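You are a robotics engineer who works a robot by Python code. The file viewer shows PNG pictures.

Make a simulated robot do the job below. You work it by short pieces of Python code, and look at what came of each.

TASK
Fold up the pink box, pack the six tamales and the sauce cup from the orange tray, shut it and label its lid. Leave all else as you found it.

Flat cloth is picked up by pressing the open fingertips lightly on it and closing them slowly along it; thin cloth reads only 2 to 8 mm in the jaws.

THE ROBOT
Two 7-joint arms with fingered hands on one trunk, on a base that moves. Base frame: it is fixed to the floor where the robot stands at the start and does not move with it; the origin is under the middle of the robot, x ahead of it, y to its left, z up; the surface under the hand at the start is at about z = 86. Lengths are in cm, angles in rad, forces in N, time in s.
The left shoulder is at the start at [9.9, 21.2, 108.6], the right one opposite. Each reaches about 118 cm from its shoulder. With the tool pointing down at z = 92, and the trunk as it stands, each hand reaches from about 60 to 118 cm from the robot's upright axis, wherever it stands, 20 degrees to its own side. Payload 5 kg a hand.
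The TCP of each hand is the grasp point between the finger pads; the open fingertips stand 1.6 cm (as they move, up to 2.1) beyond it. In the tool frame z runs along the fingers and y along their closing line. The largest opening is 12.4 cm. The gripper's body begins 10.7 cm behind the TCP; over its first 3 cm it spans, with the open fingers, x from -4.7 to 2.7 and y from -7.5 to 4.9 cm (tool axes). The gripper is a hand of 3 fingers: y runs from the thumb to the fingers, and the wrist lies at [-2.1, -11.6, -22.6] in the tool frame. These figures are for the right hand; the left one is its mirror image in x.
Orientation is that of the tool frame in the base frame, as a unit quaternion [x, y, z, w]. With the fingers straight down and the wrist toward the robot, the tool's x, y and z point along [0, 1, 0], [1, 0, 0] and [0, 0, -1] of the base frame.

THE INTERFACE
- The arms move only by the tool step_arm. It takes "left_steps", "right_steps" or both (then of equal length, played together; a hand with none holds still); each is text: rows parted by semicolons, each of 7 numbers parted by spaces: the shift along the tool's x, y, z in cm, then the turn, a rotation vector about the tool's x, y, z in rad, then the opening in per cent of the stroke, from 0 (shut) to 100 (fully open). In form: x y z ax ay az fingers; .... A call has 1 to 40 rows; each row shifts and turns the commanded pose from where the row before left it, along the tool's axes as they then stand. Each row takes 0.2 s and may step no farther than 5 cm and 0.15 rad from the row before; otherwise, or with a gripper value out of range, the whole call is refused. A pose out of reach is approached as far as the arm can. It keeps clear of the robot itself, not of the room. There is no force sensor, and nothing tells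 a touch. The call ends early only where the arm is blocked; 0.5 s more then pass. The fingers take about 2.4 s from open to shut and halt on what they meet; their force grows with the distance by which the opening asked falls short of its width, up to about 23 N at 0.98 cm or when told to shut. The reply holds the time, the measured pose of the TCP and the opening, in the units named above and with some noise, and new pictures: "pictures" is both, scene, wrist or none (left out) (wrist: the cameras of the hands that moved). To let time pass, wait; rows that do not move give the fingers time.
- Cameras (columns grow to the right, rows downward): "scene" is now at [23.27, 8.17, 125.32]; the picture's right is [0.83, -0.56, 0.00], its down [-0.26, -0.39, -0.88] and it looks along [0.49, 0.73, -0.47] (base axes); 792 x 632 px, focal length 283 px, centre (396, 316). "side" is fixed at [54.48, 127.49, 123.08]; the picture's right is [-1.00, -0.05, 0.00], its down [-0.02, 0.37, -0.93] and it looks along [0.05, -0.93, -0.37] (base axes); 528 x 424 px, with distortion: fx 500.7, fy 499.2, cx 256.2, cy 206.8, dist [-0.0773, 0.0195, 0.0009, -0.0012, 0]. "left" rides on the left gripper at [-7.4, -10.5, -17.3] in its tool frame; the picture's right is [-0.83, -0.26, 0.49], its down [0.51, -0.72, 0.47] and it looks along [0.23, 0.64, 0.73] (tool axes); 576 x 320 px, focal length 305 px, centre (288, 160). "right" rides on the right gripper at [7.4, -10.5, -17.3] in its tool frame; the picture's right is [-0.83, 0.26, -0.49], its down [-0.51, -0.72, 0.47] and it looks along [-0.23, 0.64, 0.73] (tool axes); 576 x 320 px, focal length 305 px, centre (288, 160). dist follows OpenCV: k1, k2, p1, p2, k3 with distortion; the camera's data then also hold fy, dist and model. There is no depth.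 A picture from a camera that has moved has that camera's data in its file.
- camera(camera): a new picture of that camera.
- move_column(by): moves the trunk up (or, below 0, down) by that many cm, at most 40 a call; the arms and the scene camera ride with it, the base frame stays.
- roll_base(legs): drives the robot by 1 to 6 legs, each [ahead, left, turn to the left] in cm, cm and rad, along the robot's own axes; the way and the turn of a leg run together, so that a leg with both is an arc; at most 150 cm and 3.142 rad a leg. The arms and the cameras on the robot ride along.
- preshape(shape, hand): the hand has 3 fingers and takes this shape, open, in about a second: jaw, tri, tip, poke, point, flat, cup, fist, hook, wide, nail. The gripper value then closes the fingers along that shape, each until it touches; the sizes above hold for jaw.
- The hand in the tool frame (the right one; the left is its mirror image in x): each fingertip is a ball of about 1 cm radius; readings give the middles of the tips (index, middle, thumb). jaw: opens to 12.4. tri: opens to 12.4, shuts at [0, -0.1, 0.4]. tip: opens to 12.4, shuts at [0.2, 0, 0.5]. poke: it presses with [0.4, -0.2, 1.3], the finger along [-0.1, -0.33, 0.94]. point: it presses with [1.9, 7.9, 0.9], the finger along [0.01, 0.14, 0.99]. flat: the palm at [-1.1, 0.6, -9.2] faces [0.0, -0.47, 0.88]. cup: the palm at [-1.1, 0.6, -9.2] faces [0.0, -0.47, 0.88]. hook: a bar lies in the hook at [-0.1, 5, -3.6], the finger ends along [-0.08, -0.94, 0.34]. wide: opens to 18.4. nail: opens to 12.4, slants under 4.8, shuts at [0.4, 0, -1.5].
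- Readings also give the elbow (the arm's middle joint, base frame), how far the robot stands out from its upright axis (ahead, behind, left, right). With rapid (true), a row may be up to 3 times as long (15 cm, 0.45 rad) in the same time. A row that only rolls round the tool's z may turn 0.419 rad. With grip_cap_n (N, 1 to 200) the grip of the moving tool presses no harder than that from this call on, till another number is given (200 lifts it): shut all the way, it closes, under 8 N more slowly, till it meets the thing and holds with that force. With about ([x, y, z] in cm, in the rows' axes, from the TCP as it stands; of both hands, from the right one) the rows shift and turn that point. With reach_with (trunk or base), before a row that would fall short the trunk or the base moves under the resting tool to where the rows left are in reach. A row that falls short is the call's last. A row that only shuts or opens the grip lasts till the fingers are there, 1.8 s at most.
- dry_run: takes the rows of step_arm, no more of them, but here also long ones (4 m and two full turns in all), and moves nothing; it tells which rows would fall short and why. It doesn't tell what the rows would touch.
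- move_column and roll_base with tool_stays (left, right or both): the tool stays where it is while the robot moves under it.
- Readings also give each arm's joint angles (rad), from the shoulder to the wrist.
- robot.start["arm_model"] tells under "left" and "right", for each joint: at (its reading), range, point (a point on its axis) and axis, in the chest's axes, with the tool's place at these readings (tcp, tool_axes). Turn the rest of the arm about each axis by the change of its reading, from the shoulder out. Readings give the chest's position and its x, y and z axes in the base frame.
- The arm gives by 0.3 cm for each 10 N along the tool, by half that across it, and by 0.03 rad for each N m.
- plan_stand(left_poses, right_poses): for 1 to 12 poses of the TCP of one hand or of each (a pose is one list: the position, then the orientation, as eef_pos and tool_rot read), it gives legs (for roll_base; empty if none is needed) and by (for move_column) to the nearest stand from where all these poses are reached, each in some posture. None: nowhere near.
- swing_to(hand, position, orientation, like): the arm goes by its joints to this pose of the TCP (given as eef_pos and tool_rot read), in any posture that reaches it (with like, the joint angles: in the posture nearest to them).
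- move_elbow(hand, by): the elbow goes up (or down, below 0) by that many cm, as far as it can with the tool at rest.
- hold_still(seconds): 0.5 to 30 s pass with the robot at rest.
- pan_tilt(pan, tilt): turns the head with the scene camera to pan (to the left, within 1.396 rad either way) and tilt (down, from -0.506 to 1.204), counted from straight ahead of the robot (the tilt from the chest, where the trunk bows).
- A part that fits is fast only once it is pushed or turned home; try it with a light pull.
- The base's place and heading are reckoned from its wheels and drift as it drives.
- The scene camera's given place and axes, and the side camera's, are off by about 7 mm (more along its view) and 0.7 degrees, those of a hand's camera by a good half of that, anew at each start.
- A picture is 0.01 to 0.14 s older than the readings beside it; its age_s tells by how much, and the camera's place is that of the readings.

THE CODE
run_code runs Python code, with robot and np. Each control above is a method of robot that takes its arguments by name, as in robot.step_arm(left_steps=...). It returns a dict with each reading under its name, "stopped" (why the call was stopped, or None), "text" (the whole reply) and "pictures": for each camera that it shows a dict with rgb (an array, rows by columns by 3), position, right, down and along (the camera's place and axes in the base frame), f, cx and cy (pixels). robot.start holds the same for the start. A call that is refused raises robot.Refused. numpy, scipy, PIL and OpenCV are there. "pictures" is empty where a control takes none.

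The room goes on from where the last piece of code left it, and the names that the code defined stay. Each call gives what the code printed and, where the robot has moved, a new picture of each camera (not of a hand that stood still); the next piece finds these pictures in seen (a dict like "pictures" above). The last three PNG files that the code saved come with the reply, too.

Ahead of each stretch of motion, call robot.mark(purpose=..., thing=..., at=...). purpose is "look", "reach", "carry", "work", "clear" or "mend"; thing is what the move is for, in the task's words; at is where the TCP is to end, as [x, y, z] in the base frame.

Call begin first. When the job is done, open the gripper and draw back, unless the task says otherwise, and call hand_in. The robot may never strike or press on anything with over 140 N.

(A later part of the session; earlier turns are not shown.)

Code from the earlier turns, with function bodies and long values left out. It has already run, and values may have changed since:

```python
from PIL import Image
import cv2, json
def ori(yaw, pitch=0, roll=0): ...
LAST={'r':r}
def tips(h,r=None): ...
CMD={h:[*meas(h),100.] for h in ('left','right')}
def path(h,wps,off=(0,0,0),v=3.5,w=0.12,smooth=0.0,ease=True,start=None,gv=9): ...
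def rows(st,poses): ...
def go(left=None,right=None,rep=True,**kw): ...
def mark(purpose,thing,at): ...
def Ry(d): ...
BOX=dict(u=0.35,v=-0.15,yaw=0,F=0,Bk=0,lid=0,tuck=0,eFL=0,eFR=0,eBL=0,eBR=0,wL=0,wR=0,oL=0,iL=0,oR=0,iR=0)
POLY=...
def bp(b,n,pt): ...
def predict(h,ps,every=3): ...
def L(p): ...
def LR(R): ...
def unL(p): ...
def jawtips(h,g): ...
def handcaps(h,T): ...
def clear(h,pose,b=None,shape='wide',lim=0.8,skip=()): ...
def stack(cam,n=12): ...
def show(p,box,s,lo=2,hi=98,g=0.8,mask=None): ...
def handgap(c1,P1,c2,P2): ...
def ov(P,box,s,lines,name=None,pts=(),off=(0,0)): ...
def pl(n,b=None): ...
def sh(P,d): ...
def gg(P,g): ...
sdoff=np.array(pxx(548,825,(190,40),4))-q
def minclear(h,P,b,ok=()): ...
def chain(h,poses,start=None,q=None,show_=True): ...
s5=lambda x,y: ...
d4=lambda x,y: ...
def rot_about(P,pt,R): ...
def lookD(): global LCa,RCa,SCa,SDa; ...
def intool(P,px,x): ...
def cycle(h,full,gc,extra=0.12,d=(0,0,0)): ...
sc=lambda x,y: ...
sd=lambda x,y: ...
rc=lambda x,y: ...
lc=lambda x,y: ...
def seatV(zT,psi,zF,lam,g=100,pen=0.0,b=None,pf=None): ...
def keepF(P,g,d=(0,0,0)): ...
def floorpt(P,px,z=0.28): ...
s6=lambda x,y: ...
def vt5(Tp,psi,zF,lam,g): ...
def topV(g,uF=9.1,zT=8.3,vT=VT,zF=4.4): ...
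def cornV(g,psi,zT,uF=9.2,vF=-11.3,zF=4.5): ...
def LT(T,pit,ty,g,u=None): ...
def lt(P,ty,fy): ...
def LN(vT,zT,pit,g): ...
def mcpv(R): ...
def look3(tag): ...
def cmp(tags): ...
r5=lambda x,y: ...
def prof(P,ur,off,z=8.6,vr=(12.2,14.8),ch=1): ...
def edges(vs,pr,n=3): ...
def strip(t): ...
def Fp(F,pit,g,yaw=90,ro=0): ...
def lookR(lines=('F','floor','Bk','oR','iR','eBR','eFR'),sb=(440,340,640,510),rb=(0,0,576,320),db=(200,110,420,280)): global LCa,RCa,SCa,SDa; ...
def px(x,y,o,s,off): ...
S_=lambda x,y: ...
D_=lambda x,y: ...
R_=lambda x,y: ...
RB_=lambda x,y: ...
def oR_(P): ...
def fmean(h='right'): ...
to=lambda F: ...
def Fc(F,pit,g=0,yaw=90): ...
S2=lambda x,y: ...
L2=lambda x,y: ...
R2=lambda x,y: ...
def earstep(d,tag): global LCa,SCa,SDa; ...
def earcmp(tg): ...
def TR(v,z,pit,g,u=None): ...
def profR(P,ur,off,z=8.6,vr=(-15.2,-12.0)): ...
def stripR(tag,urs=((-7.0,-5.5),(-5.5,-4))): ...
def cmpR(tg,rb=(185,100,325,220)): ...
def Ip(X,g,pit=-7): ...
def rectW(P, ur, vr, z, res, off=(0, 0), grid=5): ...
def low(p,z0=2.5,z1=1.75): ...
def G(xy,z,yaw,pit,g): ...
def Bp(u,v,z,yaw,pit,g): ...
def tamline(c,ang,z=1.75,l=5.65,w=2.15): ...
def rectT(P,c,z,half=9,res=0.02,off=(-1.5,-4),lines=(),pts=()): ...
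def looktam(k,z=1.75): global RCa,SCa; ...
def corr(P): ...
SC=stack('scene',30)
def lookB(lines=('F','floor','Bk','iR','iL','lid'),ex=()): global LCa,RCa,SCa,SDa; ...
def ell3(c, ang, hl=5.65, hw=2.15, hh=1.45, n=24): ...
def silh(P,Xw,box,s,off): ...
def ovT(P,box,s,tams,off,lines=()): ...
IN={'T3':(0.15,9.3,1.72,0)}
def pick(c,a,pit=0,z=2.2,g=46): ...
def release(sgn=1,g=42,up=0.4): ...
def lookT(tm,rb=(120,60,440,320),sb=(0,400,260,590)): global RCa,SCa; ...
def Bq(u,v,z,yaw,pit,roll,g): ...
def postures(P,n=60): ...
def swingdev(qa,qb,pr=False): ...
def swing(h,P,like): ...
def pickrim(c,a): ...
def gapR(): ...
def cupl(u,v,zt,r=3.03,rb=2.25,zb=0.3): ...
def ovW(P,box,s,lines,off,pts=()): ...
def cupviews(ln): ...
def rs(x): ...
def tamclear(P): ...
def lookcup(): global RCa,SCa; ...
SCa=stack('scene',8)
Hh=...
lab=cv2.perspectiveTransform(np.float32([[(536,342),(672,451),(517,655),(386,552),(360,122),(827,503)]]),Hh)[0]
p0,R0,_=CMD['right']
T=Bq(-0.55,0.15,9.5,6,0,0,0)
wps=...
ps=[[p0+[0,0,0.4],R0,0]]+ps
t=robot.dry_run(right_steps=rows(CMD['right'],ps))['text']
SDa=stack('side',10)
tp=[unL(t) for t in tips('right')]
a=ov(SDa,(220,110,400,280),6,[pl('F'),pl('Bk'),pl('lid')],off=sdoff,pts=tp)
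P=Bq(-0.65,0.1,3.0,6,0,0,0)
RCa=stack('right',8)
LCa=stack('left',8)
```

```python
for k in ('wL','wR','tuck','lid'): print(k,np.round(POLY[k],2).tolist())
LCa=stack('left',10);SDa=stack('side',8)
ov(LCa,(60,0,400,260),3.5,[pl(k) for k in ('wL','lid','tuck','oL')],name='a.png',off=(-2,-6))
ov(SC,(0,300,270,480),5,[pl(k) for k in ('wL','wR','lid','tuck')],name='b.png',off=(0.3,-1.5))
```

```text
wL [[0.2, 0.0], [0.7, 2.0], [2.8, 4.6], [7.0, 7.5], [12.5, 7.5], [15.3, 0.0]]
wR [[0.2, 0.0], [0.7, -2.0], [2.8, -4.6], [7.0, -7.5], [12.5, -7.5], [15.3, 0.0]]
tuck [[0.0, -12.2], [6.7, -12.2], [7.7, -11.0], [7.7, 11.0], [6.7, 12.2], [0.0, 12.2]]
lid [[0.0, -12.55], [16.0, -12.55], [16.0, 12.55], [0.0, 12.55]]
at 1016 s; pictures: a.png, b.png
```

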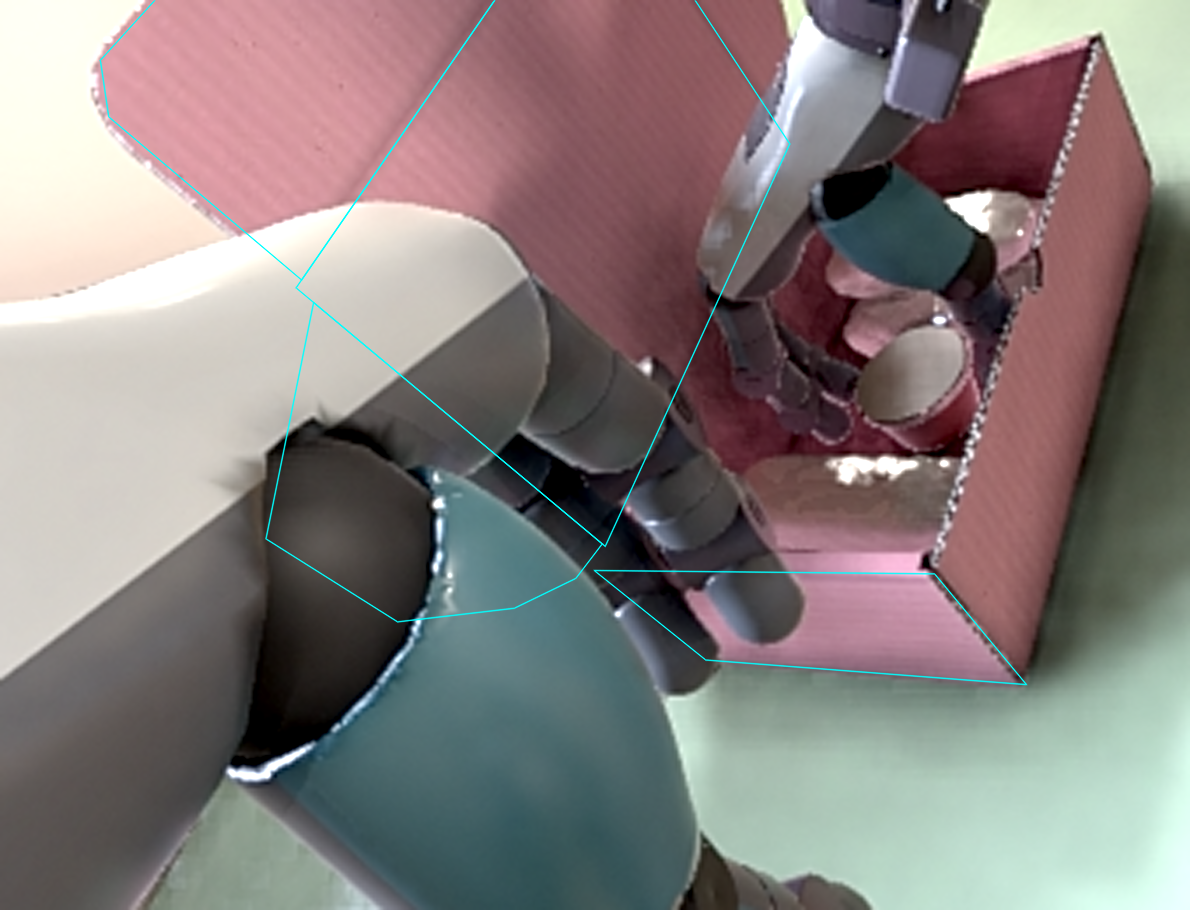

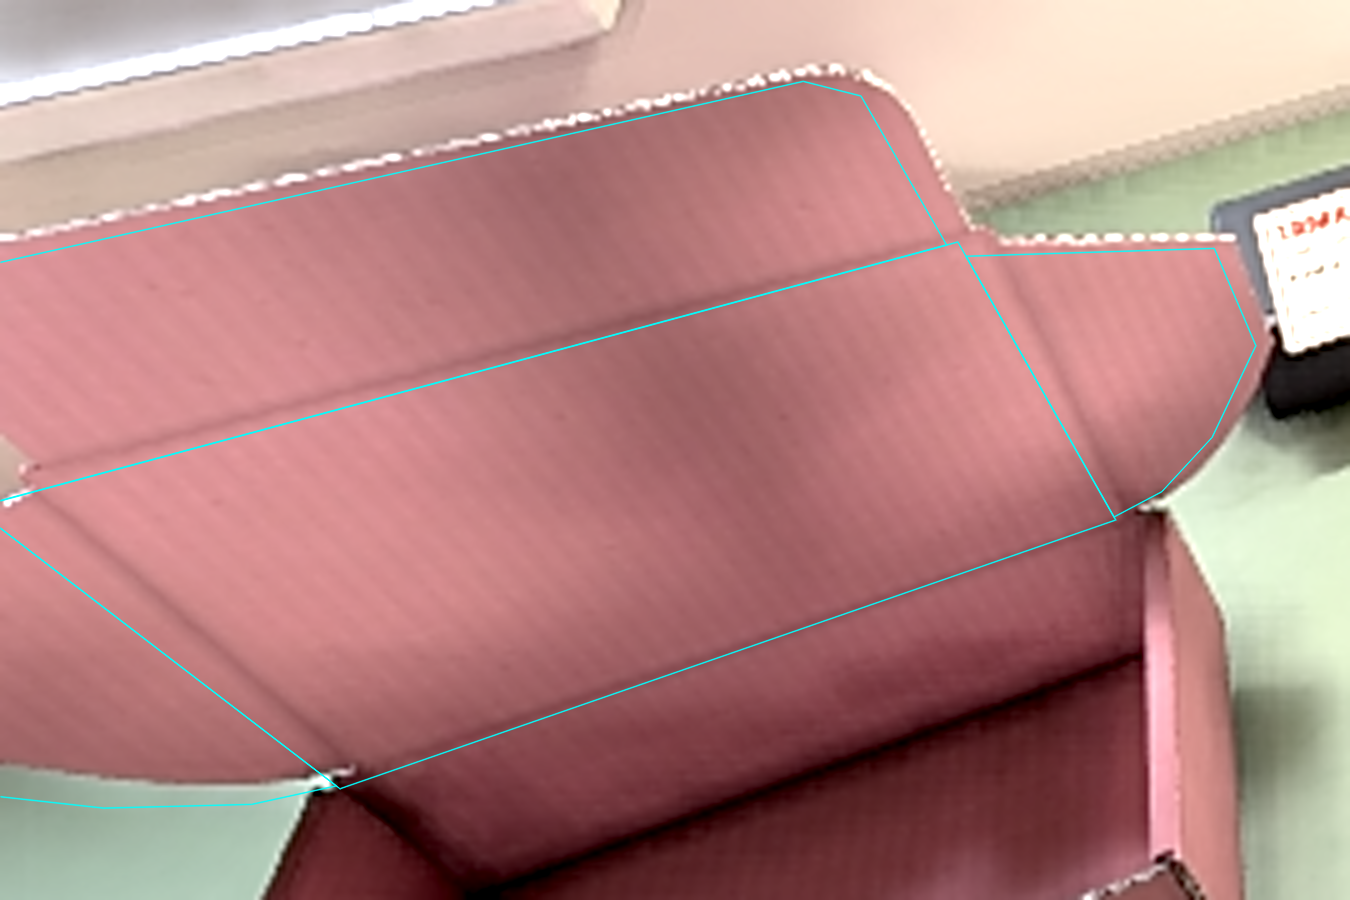

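```python
def Th(h,Xl,R,g):
    # pose with the thumb tip at box-local point Xl
    Rw=LR(R);return [L(Xl)-Rw@jawtips(h,g)[2],Rw,g]
def wingstate(s,w,th): return dict(BOX,lid=th,**{('wL' if s>0 else 'wR'):w})
def wingpose(s,w,th,gap=1.15,hh=8.3,d=6.0,roll=60,uf=None,g=None,yaw=0):
    h='left' if s>0 else 'right';b=wingstate(s,w,th);X=unL(bp(b,'wL' if s>0 else 'wR',(hh,s*d,-gap)))
    if g is None: g=np.clip((uf-X[0]-2.1)/12.3*100,0,100)
    return Th(h,X,ori(yaw,0,-s*roll),g),b
def sweep(s,ths,**k):
    out=[wingpose(s,0,0,gap=2.6,g=58,**k)]
    for w,th in zip((0,15,30,45,60,75,90),ths): out.append(wingpose(s,w,th,g=58,**k))
    for w,th,uf in ((105,ths[-1]*0.5,10.5),(120,0,9.8),(135,0,9.5),(148,0,9.45),(158,0,9.45)): out.append(wingpose(s,w,th,uf=uf,**k))
    return out
SL=sweep(1,(0,2,7,10,10,9,7))
for P,b in SL:
    c=clear('left',P,b,shape='jaw',lim=0.9);print(b['wL'],unL(P[0]).round(1),round(P[2]),c,handgap(handcaps('left',jawtips('left',P[2])),P,handcaps('right',jawtips('right',55)),CMD['right']))
A1=sh(SL[0][0],(-6,7,1.5));A2=sh(SL[0][0],(0,4.5,0.5))
for o in chain('left',[A1,A2]+[SL[i][0] for i in (0,4,7,-1)]): print(o)
print(clear('right',sh(CMD['right'],(0,0,-1.3)),BOX,shape='jaw',lim=0.9))
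```

```text
0 [15.5 18.9 16.9] 58 {'th1-wL': 0.9} (17.01, 'th2/f0')
0 [14.  18.9 16.9] 58 {'th1-wL': -0.48, 'th2-wL': -0.32} (16.39, 'th2/palm')
15 [12.1 19.  16.9] 58 {'th1-wL': 0.02, 'th2-wL': 0.01} (15.78, 'th2/palm')
30 [ 9.9 18.7 16.6] 58 {'th1-wL': 0.54, 'th2-wL': 0.01} (14.81, 'th2/palm')
45 [ 8.  18.  16.2] 58 {'th2-wL': 0.01} (13.74, 'th2/palm')
60 [ 6.9 16.9 16. ] 58 {'th2-wL': 0.01} (12.56, 'th2/palm')
75 [ 6.1 15.6 16. ] 58 {'th2-wL': 0.01} (11.23, 'th2/palm')
90 [ 5.9 14.  16.2] 58 {'th2-wL': 0.01} (9.78, 'th2/palm')
105 [ 6.1 12.5 16.6] 55 {'th2-wL': 0.01} (8.34, 'th2/palm')
120 [ 6.2 10.9 16.9] 43 {'f0-lid': 0.46, 'f1-lid': 0.46, 'th2-wL': 0.01} (7.03, 'th2/palm')
135 [ 6.4  9.5 16.9] 35 {'f0-lid': 0.16, 'f1-lid': 0.16, 'th2-wL': 0.01} (5.84, 'th2/palm')
148 [ 6.8  8.4 16.9] 27 {'f0-lid': 0.11, 'f1-lid': 0.11, 'th2-wL': 0.01} (5.16, 'th2/palm')
158 [ 7.2  7.8 16.9] 20 {'f0-lid': 0.11, 'f1-lid': 0.11, 'th2-wL': 0.01} (4.95, 'th2/palm')
(np.float64(0.36), np.float64(0.0), [1.15, 1.3, -0.84, 1.39, 2.5, -0.88, -0.11], [[-14.0, 42.0, 29.0], [-44.0, 39.0, 33.0], [-0.0, 41.0, 28.0]])
(np.float64(0.42), np.float64(0.0), [1.27, 1.16, -0.88, 1.26, 2.39, -0.9, -0.06], [[-8.0, 39.0, 28.0], [-38.0, 36.0, 30.0], [6.0, 39.0, 27.0]])
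(np.float64(0.48), np.float64(0.0), [1.26, 1.16, -0.91, 1.36, 2.36, -0.81, -0.0], [[-8.0, 36.0, 27.0], [-39.0, 36.0, 30.0], [6.0, 34.0, 26.0]])
(np.float64(0.39), np.float64(0.0), [1.11, 1.32, -0.88, 1.58, 2.48, -0.69, -0.06], [[-15.0, 37.0, 28.0], [-45.0, 39.0, 33.0], [-2.0, 34.0, 26.0]])
(np.float64(0.39), np.float64(0.0), [1.09, 1.35, -0.9, 1.71, 2.46, -0.59, -0.01], [[-17.0, 34.0, 28.0], [-46.0, 40.0, 34.0], [-4.0, 30.0, 26.0]])
(np.float64(0.49), np.float64(0.0), [1.19, 1.3, -0.98, 1.78, 2.27, -0.5, 0.19], [[-15.0, 29.0, 28.0], [-44.0, 39.0, 33.0], [-3.0, 23.0, 26.0]])
{'f0-Bk': 0.47, 'f0-floor': -0.09, 'f0-table': 0.2, 'f1-Bk': 0.23, 'f1-floor': -0.09, 'f1-table': 0.2, 'th0-F': 0.2, 'th1-F': 0.7, 'th2-floor': 0.01, 'th2-table': 0.3}
at 1016 s; pictures: none, as the robot has not moved
```

```python
SR=sweep(-1,(0,0,0,0,0,0,0))
up=Bq(-0.9,0,13,6,0,0,55)
A0=Bq(-2,-18,16,3,0,25,58);A1=sh(SR[0][0],(-9,-6.5,1));A2=sh(SR[0][0],(0,-4.5,0.5))
o=chain('right',[up,A0,A1,A2]+[SR[i][0] for i in (0,4,7,-1)])
for x in o: print(x)
def Rv(phi,rho): return Ry(-phi)@ori(0,0,rho)     # phi>0: tool y tips upward
def tuckpose(th,be,phi,g,rho=50,d=5.6,v=-5,gap=1.15):
    b=dict(BOX,lid=th,tuck=be,wL=85,wR=85);return Th('right',unL(bp(b,'tuck',(d,v,-gap))),Rv(phi,rho),g),b
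def corner(th,be,rho=50,d=5.6,v=-5,xf=12.5,gap=1.15,gapf=1.15):
    b=dict(BOX,lid=th,tuck=be,wL=85,wR=85);X=unL(bp(b,'tuck',(d,v,-gap)));F=unL(bp(b,'lid',(xf,v,-gapf)));D=F-X
    return Th('right',X,Rv(np.degrees(np.arctan2(D[2],D[0])),rho),(np.linalg.norm(D)-2.1)/12.3*100),b
print(Rv(20,0)[:,1])
for rho in (35,50,65):
    print('rho',rho)
    TP=[tuckpose(0,0,-15,60,rho,gap=2.6),tuckpose(0,45,-15,65,rho),tuckpose(0,80,-18,60,rho),corner(0,105,rho),corner(30,105,rho),corner(63,105,rho)]
    st=SR[-1][0];qq=np.array(o[-1][2])
    for (P,b),x in zip(TP,chain('right',[P for P,b in TP],start=st,q=qq)): print(unL(P[0]).round(0),round(P[2]),x,clear('right',P,b,shape='jaw',lim=0.4))
```

```text
(np.float64(0.26), np.float64(0.0), [1.61, 0.13, -1.37, 1.85, 0.6, -1.75, 1.42], [[-11.0, -22.0, 32.0], [-12.0, -51.0, 26.0], [-12.0, -8.0, 36.0]])
(np.float64(0.27), np.float64(0.0), [1.4, 0.67, -1.11, 2.24, 0.69, -1.38, 1.49], [[-15.0, -48.0, 31.0], [-23.0, -76.0, 23.0], [-13.0, -35.0, 36.0]])
(np.float64(0.29), np.float64(0.0), [1.15, 0.9, -0.9, 2.06, 0.95, -0.61, 1.43], [[-14.0, -62.0, 25.0], [-34.0, -84.0, 21.0], [-6.0, -51.0, 27.0]])
(np.float64(0.53), np.float64(0.0), [1.27, 0.77, -0.96, 1.81, 1.09, -0.59, 1.26], [[-6.0, -59.0, 24.0], [-28.0, -80.0, 20.0], [3.0, -49.0, 27.0]])
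(np.float64(0.7), np.float64(0.0), [1.26, 0.68, -0.96, 1.8, 0.97, -0.63, 1.34], [[-5.0, -55.0, 23.0], [-26.0, -77.0, 19.0], [4.0, -45.0, 26.0]])
(np.float64(0.55), np.float64(0.0), [1.17, 0.71, -0.92, 1.97, 0.83, -0.69, 1.47], [[-10.0, -55.0, 23.0], [-29.0, -78.0, 17.0], [-2.0, -44.0, 26.0]])
(np.float64(0.5), np.float64(0.0), [1.14, 0.65, -0.92, 2.02, 0.71, -0.76, 1.56], [[-11.0, -51.0, 22.0], [-29.0, -75.0, 15.0], [-5.0, -40.0, 26.0]])
(np.float64(0.52), np.float64(0.0), [1.16, 0.51, -0.94, 1.97, 0.61, -0.82, 1.6], [[-10.0, -45.0, 21.0], [-26.0, -70.0, 13.0], [-4.0, -33.0, 26.0]])
[0.94 0.   0.34]
rho 35
[16. -5. 29.] 60 (np.float64(0.6), np.float64(0.0), [1.66, 0.29, -1.0, 1.57, 1.06, -1.39, 1.39], [[3.0, -36.0, 43.0], [-12.0, -60.0, 30.0], [9.0, -25.0, 49.0]]) {}
[10. -5. 28.] 65 (np.float64(0.58), np.float64(0.0), [1.62, 0.33, -1.01, 1.73, 1.03, -1.43, 1.49], [[-1.0, -37.0, 42.0], [-13.0, -61.0, 29.0], [4.0, -25.0, 48.0]]) {'th2-tuck': 0.01}
[ 8. -5. 25.] 60 (np.float64(0.57), np.float64(0.0), [1.58, 0.35, -1.02, 1.78, 1.04, -1.44, 1.53], [[-2.0, -37.0, 39.0], [-14.0, -62.0, 27.0], [2.0, -25.0, 45.0]]) {'th2-tuck': 0.01}
[ 6. -5. 23.] 44 (np.float64(0.54), np.float64(0.0), [1.55, 0.34, -1.02, 1.75, 1.11, -1.46, 1.55], [[-1.0, -37.0, 37.0], [-14.0, -62.0, 25.0], [3.0, -25.0, 43.0]]) {'f0-lid': 0.17, 'f1-lid': -0.4, 'th2-tuck': 0.01}
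[-1. -5. 20.] 44 (np.float64(0.35), np.float64(0.0), [1.43, 0.44, -1.17, 2.16, 0.49, -1.37, 1.69], [[-14.0, -38.0, 31.0], [-18.0, -66.0, 21.0], [-14.0, -25.0, 36.0]]) {'f0-lid': 0.17, 'f1-lid': -0.4, 'th2-tuck': 0.01}
[-6. -5. 13.] 44 (np.float64(0.25), np.float64(0.0), [1.2, 0.49, -1.43, 2.25, -0.45, -1.22, 1.76], [[-24.0, -38.0, 17.0], [-25.0, -68.0, 12.0], [-25.0, -24.0, 19.0]]) {'f0-lid': 0.17, 'f1-lid': -0.4, 'th2-tuck': 0.01}
rho 50
[15. -5. 29.] 60 (np.float64(0.6), np.float64(0.0), [1.54, 0.35, -0.93, 1.66, 1.04, -1.2, 1.5], [[2.0, -40.0, 38.0], [-14.0, -63.0, 25.0], [8.0, -29.0, 44.0]]) {}
[10. -5. 28.] 65 (np.float64(0.7), np.float64(0.0), [1.5, 0.39, -0.94, 1.82, 0.99, -1.23, 1.6], [[-2.0, -40.0, 37.0], [-16.0, -64.0, 24.0], [2.0, -29.0, 44.0]]) {'th2-tuck': 0.01}
[ 8. -5. 25.] 60 (np.float64(0.65), np.float64(0.0), [1.45, 0.41, -0.95, 1.86, 0.99, -1.24, 1.64], [[-4.0, -41.0, 35.0], [-17.0, -65.0, 22.0], [1.0, -29.0, 41.0]]) {'th2-tuck': 0.01}
[ 6. -5. 23.] 44 (np.float64(0.67), np.float64(0.0), [1.42, 0.41, -0.95, 1.85, 1.05, -1.27, 1.67], [[-4.0, -41.0, 33.0], [-17.0, -65.0, 21.0], [1.0, -29.0, 39.0]]) {'f0-lid': 0.25, 'f1-lid': -0.51, 'th2-tuck': 0.01}
[-1. -5. 20.] 44 (np.float64(0.34), np.float64(0.0), [1.24, 0.49, -1.05, 2.18, 0.42, -1.11, 1.71], [[-16.0, -41.0, 26.0], [-23.0, -68.0, 15.0], [-13.0, -29.0, 32.0]]) {'f0-lid': 0.25, 'f1-lid': -0.51, 'th2-tuck': 0.01}
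[-6. -5. 13.] 44 (np.float64(0.28), np.float64(0.0), [0.88, 0.51, -1.12, 2.21, -0.47, -0.75, 1.71], [[-26.0, -41.0, 12.0], [-36.0, -69.0, 5.0], [-22.0, -28.0, 16.0]]) {'f0-lid': 0.25, 'f1-lid': -0.51, 'th2-tuck': 0.01}
rho 65
[15. -5. 29.] 60 (np.float64(0.59), np.float64(0.0), [1.41, 0.39, -0.87, 1.72, 0.99, -0.99, 1.6], [[-0.0, -42.0, 33.0], [-17.0, -64.0, 20.0], [6.0, -32.0, 39.0]]) {}
[10. -5. 28.] 65 (np.float64(0.64), np.float64(0.0), [1.35, 0.42, -0.87, 1.88, 0.92, -1.02, 1.7], [[-5.0, -43.0, 32.0], [-19.0, -66.0, 18.0], [1.0, -32.0, 38.0]]) {'th2-tuck': 0.01}
[ 7. -5. 25.] 60 (np.float64(0.59), np.float64(0.0), [1.3, 0.44, -0.88, 1.92, 0.9, -1.03, 1.75], [[-6.0, -43.0, 29.0], [-21.0, -67.0, 17.0], [-1.0, -32.0, 36.0]]) {'th2-tuck': 0.01}
[ 6. -5. 23.] 44 (np.float64(0.59), np.float64(0.0), [1.28, 0.44, -0.89, 1.92, 0.96, -1.07, 1.79], [[-7.0, -43.0, 28.0], [-21.0, -67.0, 16.0], [-1.0, -32.0, 34.0]]) {'f0-lid': 0.3, 'f1-lid': -0.6, 'th2-tuck': 0.01}
[-1. -5. 20.] 44 (np.float64(0.36), np.float64(0.0), [1.04, 0.49, -0.93, 2.16, 0.37, -0.83, 1.72], [[-17.0, -43.0, 20.0], [-29.0, -69.0, 9.0], [-13.0, -31.0, 26.0]]) {'f0-lid': 0.3, 'f1-lid': -0.6, 'th2-tuck': 0.01}
[-5. -5. 13.] 44 (np.float64(0.35), np.float64(0.0), [0.66, 0.44, -0.85, 2.11, -0.27, -0.31, 1.53], [[-26.0, -42.0, 7.0], [-43.0, -67.0, 0.0], [-19.0, -31.0, 12.0]]) {'f0-lid': 0.3, 'f1-lid': -0.6, 'th2-tuck': 0.01}
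at 1016 s; pictures: none, as the robot has not moved
```

```python
A1=sh(SL[0][0],(-7,6.5,1.5));A2=sh(SL[0][0],(0,3.8,0.4))
pL=path('left',[A1,A2,SL[0][0]],v=3.5,w=0.13,smooth=0.6)
print(len(pL),[minclear('left',P,BOX)[0] for P in pL])
pR=[CMD['right']]*(len(pL)-4)+[sh(CMD['right'],(0,0,-z)) for z in (0.4,0.8,1.1,1.3)]
t=robot.dry_run(left_steps=rows(CMD['left'],pL))['text'];print(t)
def lookW(b,lb=(100,60,460,320),sb=(0,280,330,590),rb=(0,0,576,320),names=('wL','wR','lid','tuck','F')):
    global SCa,SDa,LCa,RCa
    SCa=stack('scene',8);SDa=stack('side',8);LCa=stack('left',8);RCa=stack('right',8)
    tp=[unL(t) for t in list(tips('left'))+list(tips('right'))];ln=[pl(n,b) for n in names]
    a=ov(SCa,sb,3,ln,off=(0.3,-1.5),pts=tp);c=ov(SDa,(180,20,420,280),3.58,ln,off=sdoff,pts=tp);n=min(len(a),len(c))
    Image.fromarray(np.hstack([a[:n],c[:n]])).save('a.png')
    ov(LCa,lb,3,ln,name='b.png',off=(-6,-8),pts=tp);ov(RCa,rb,2,ln,name='c.png',off=(-1.5,-4),pts=tp)
    print('L',[t.round(2).tolist() for t in tp[:3]],LAST['r']['left_fingertips'],'\nR',[t.round(2).tolist() for t in tp[3:]],LAST['r']['right_fingertips'])
if 'every row' in t:
    mark('reach','left wing of the pink box',SL[0][0][0]);go(left=pL,right=pR);lookW(BOX)
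```

```text
16 [4, 4, 4, 4, 4, 4, 3.81, 3.12, 2.34, 2.83, 4, 4, 2.37, 1.4, 1.24, 0.9]
every row is in reach
left fingertips at the last pose, as now bent (base frame): [[64.4, 66.3, 103.5], [64.2, 67.5, 101.4], [57.1, 64.6, 102.9]]
left tcp [16.45 13.44 17.03] err [-0.19  0.02  0.08] rot err [ 0.04 -0.23  0.09] w 7.03 elbow [-39.  37.  30.] q [ 1.24  1.16 -0.89  1.37  2.35 -0.81 -0.  ]
   tips [[20.93, 12.41, 17.54], [20.92, 13.71, 15.4], [11.92, 13.3, 16.95]]
right tcp [ 0.19 -4.88  1.92] err [0.15 0.08 0.22] rot err [ 0.3  -0.2  -0.26] w 6.78 elbow [-14. -52.  21.] q [ 1.5   0.14 -1.48  1.78  0.47 -1.61  1.46]
   tips [[4.52, -3.65, 1.47], [4.67, -6.11, 1.47], [-4.35, -5.15, 1.54]]
L [[19.79, 18.0, 17.54], [19.74, 19.31, 15.4], [10.76, 18.66, 16.95]] [[-0.89, 4.51, 0.55], [1.62, 4.46, 0.49], [-0.07, -4.52, 0.24]] 
R [[3.79, 1.53, 1.47], [4.01, -0.93, 1.47], [-5.04, -0.2, 1.54]] [[0.91, 4.41, 0.47], [-1.56, 4.38, 0.46], [0.07, -4.55, 0.36]]
at 1021 s; pictures: scene, right, left, side, a.png, b.png, c.png
```

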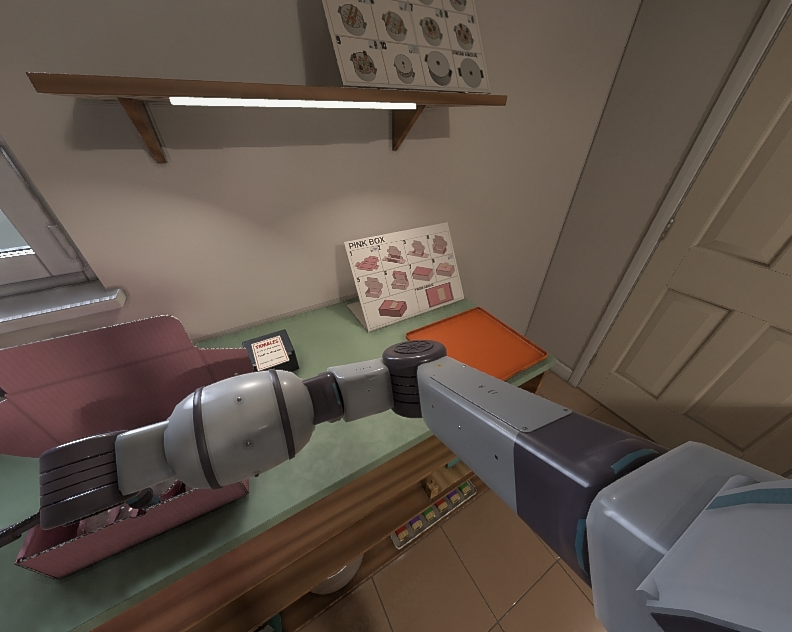

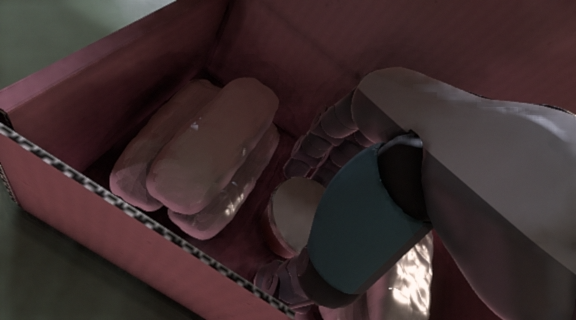

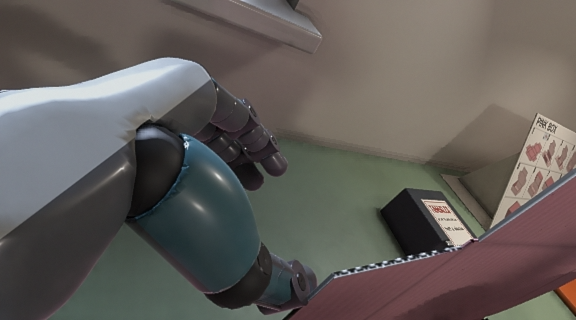

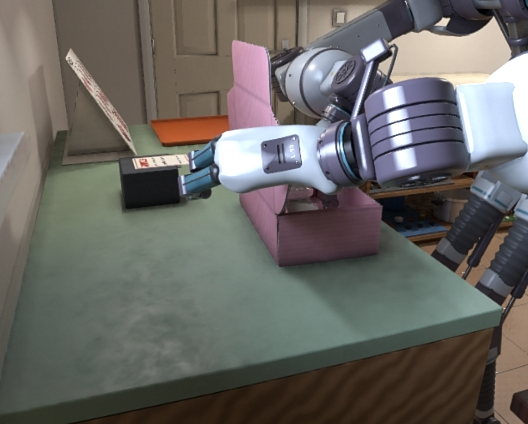

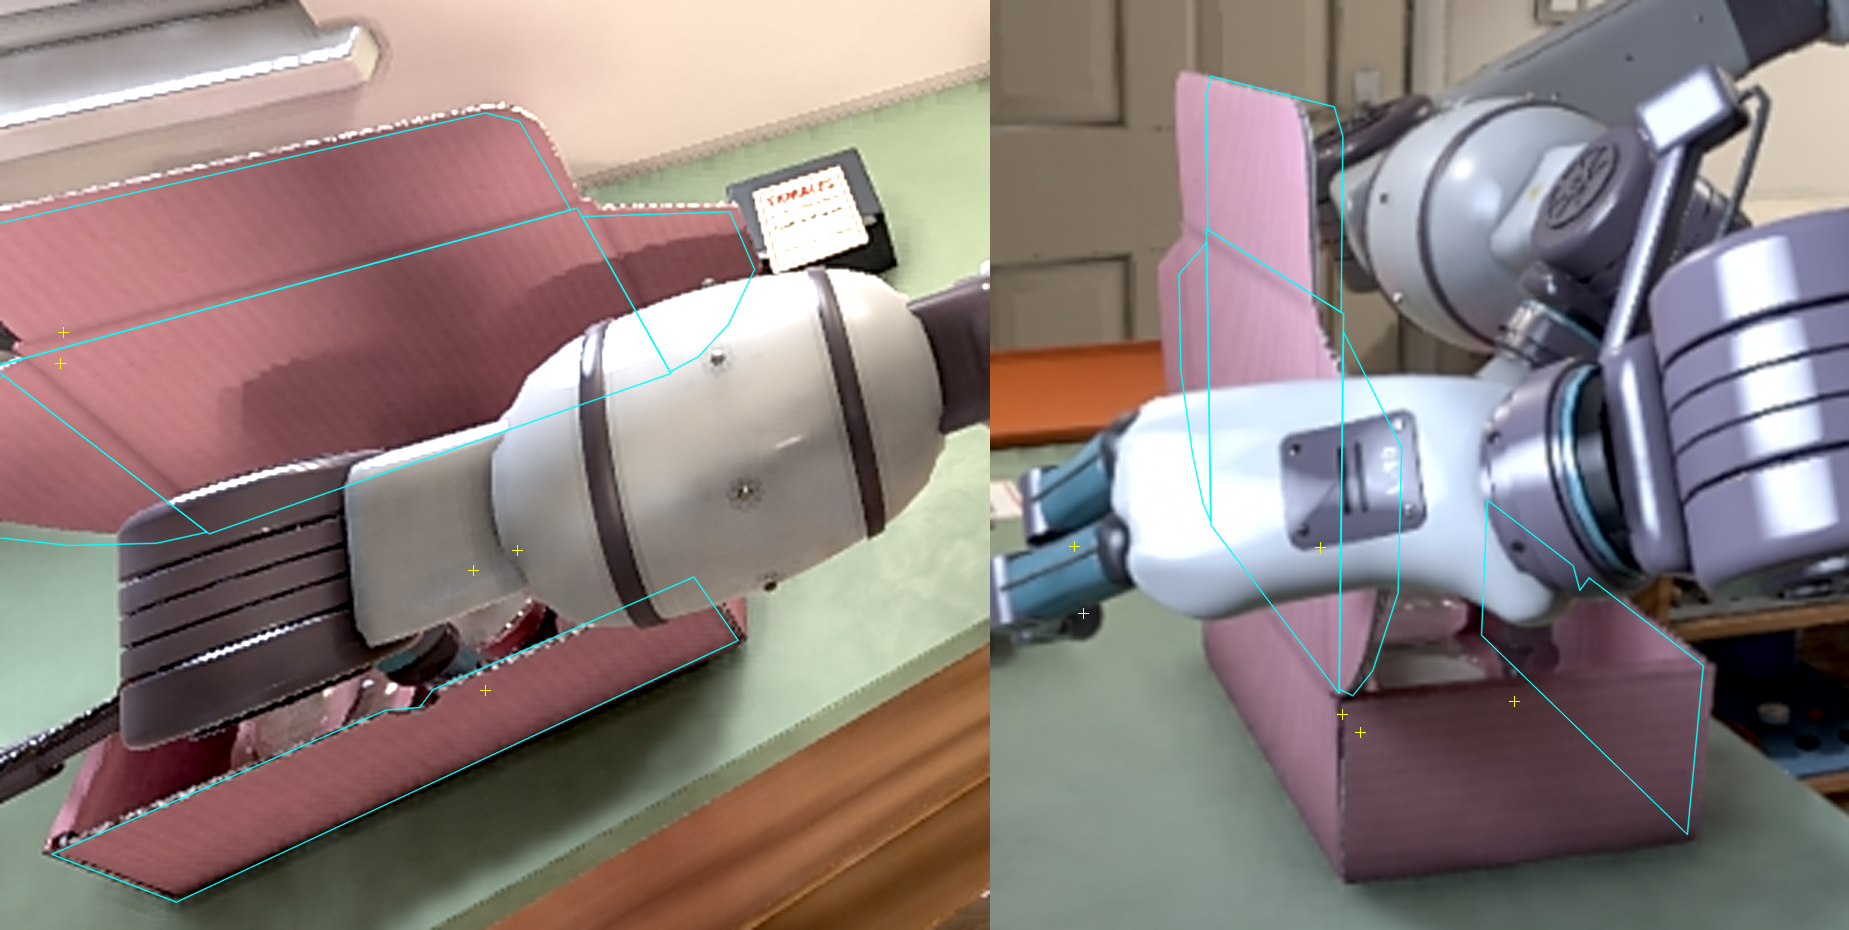

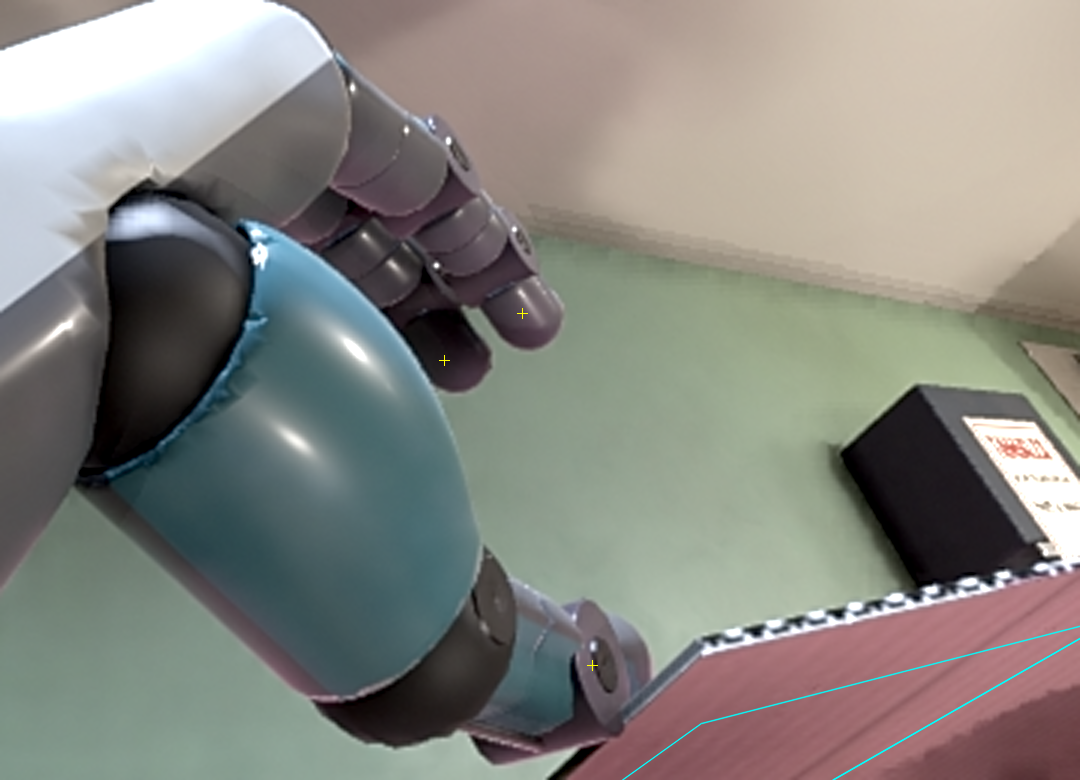

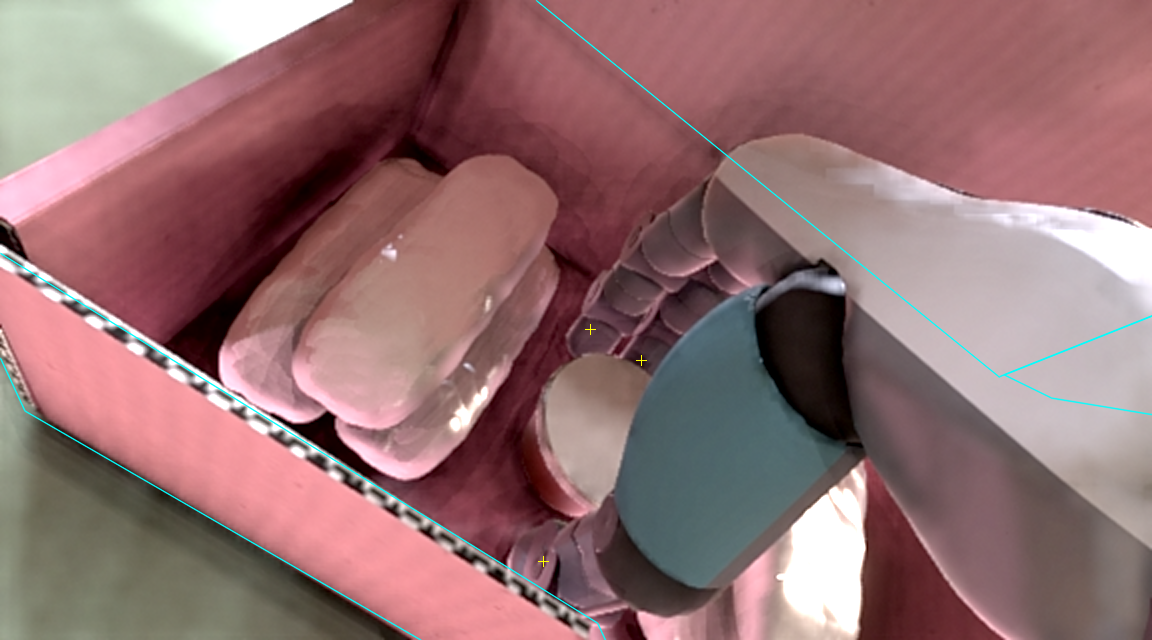

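```python
BOX['lid']=-4
SL=sweep(1,(-4,-1,4,8,8,7,5))
ps=path('left',[P for P,b in SL[1:8]],v=1.1,smooth=0.0)
mark('work','left wing of the pink box',SL[-1][0][0]);go(left=ps);lookW(SL[7][1],lb=(150,60,576,320))
```

```text
left tcp [ 7.22  8.76 16.39] err [ 0.   -0.04 -0.01] rot err [ 0.16 -0.23 -0.02] w 7.21 elbow [-46.  40.  33.] q [ 1.07  1.34 -0.87  1.7   2.44 -0.6   0.  ]
   tips [[11.7, 7.72, 16.9], [11.69, 9.04, 14.76], [2.35, 8.63, 16.15]]
L [[10.68, 13.08, 16.9], [10.64, 14.39, 14.76], [1.31, 13.74, 16.15]] [[-0.89, 4.51, 0.55], [1.62, 4.46, 0.49], [0.06, -4.86, 0.34]] 
R [[3.55, 1.53, 1.46], [3.83, -0.88, 1.41], [-4.86, -0.17, 1.61]] [[0.91, 4.21, 0.48], [-1.52, 4.25, 0.52], [0.06, -4.33, 0.29]]
at 1024 s; pictures: scene, right, left, side, a.png, b.png, c.png
```

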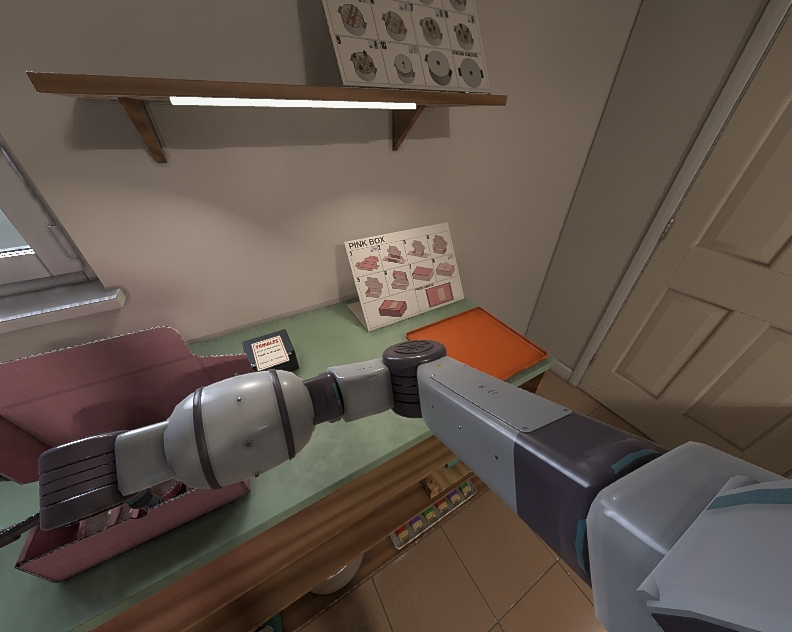

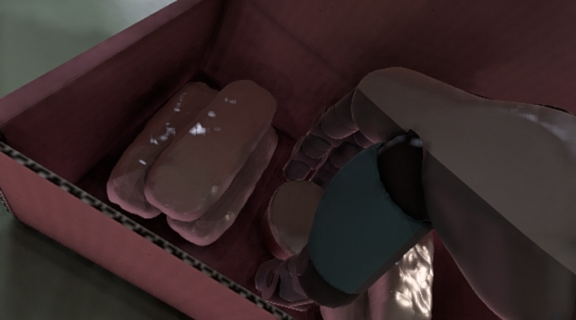

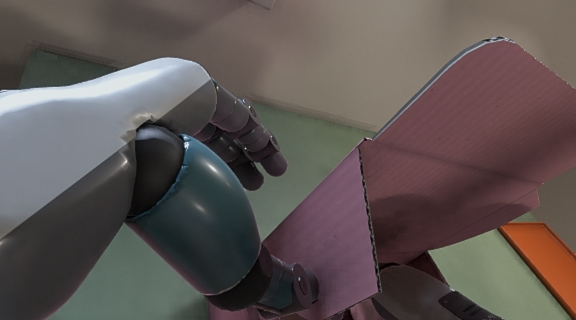

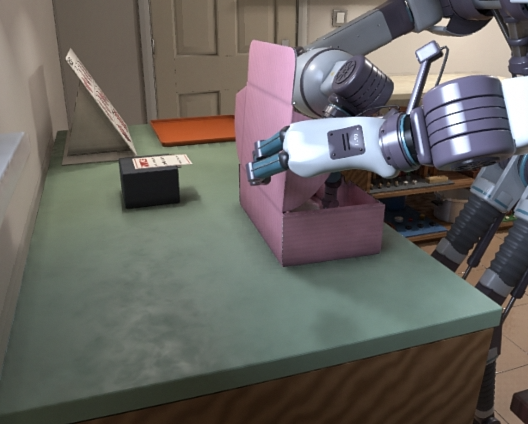

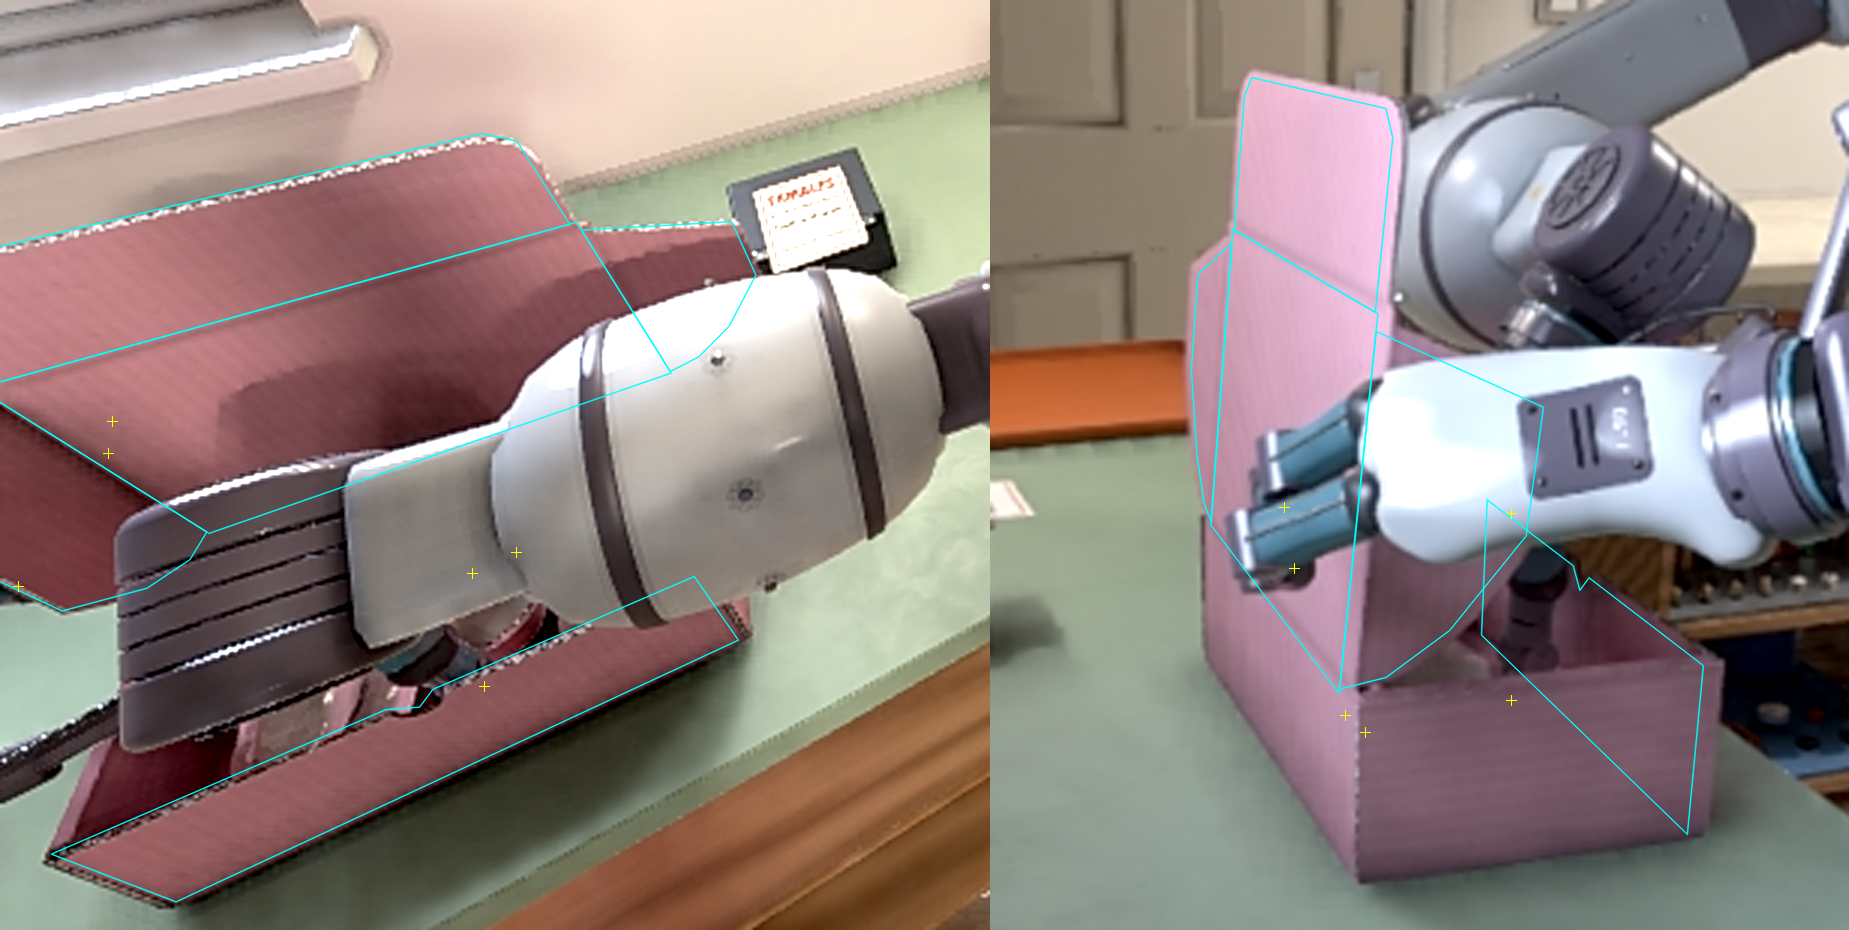

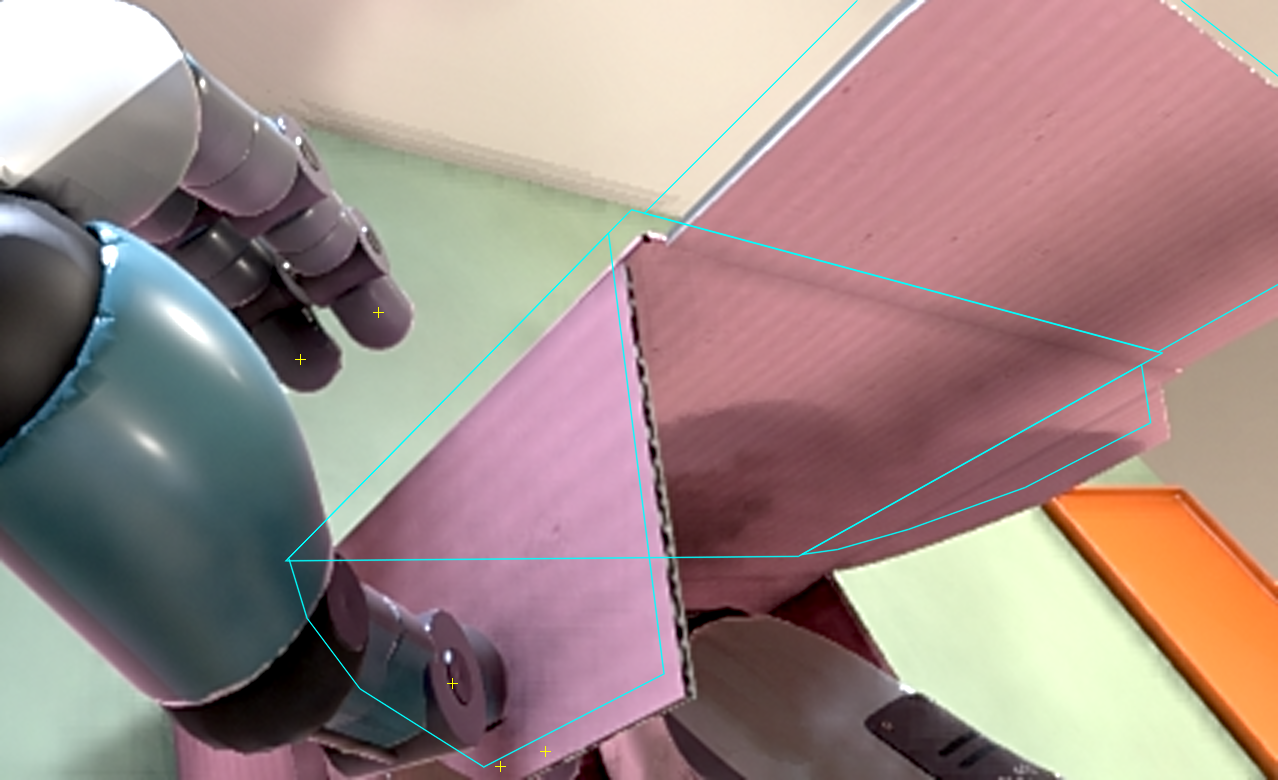

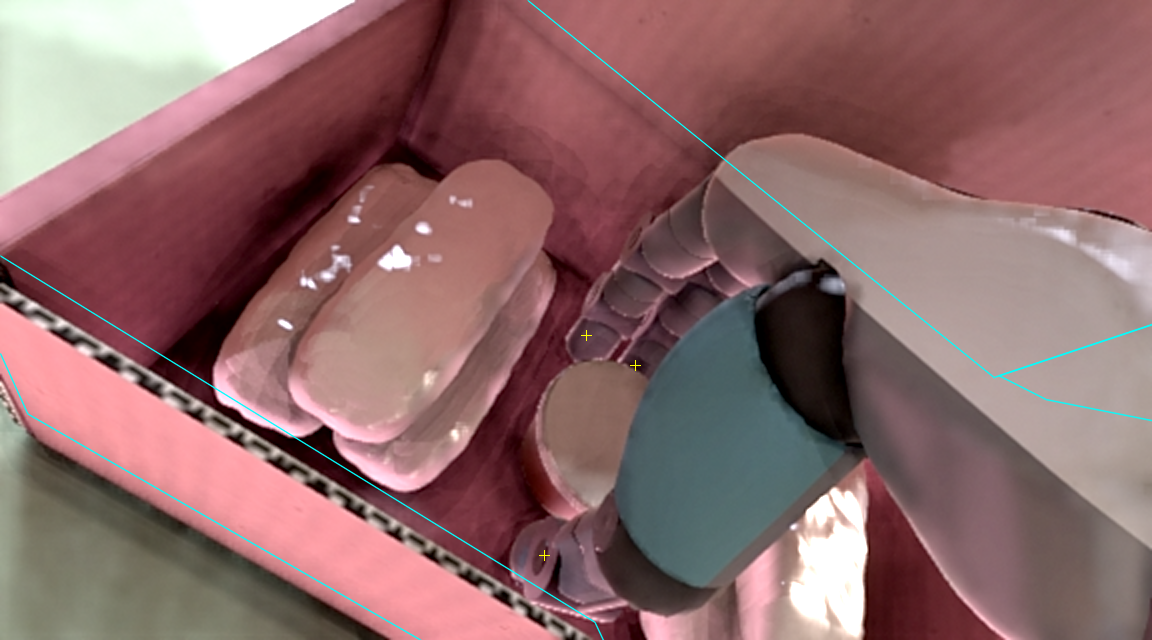

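```python
BOX['yaw']+=1.0;BOX['u']-=0.25;BOX['v']-=0.25
SL=sweep(1,(-4,-1,4,8,8,7,5))
ps=path('left',[P for P,b in SL[8:]],v=0.9,gv=5)
go(left=ps+[ps[-1]]);lookW(SL[-1][1],lb=(150,60,576,320))
```

```text
left tcp [ 7.62  2.39 16.87] err [-0.11  0.02 -0.08] rot err [ 0.11 -0.27 -0.15] w 2.92 elbow [-45.  39.  33.] q [ 1.14  1.31 -0.94  1.81  2.23 -0.48  0.23]
   tips [[9.76, 1.58, 17.36], [10.23, 2.66, 15.42], [5.63, 2.22, 16.75]]
L [[9.27, 6.99, 17.36], [9.72, 8.06, 15.42], [5.13, 7.59, 16.75]] [[-0.81, 2.16, 0.44], [1.41, 2.6, 0.48], [0.0, -1.98, 0.23]] 
R [[3.94, 1.76, 1.4], [4.16, -0.73, 1.45], [-4.54, 0.06, 1.65]] [[0.97, 4.29, 0.54], [-1.53, 4.3, 0.48], [-0.03, -4.3, 0.25]]
at 1027 s; pictures: scene, left, side, a.png, b.png, c.png
```

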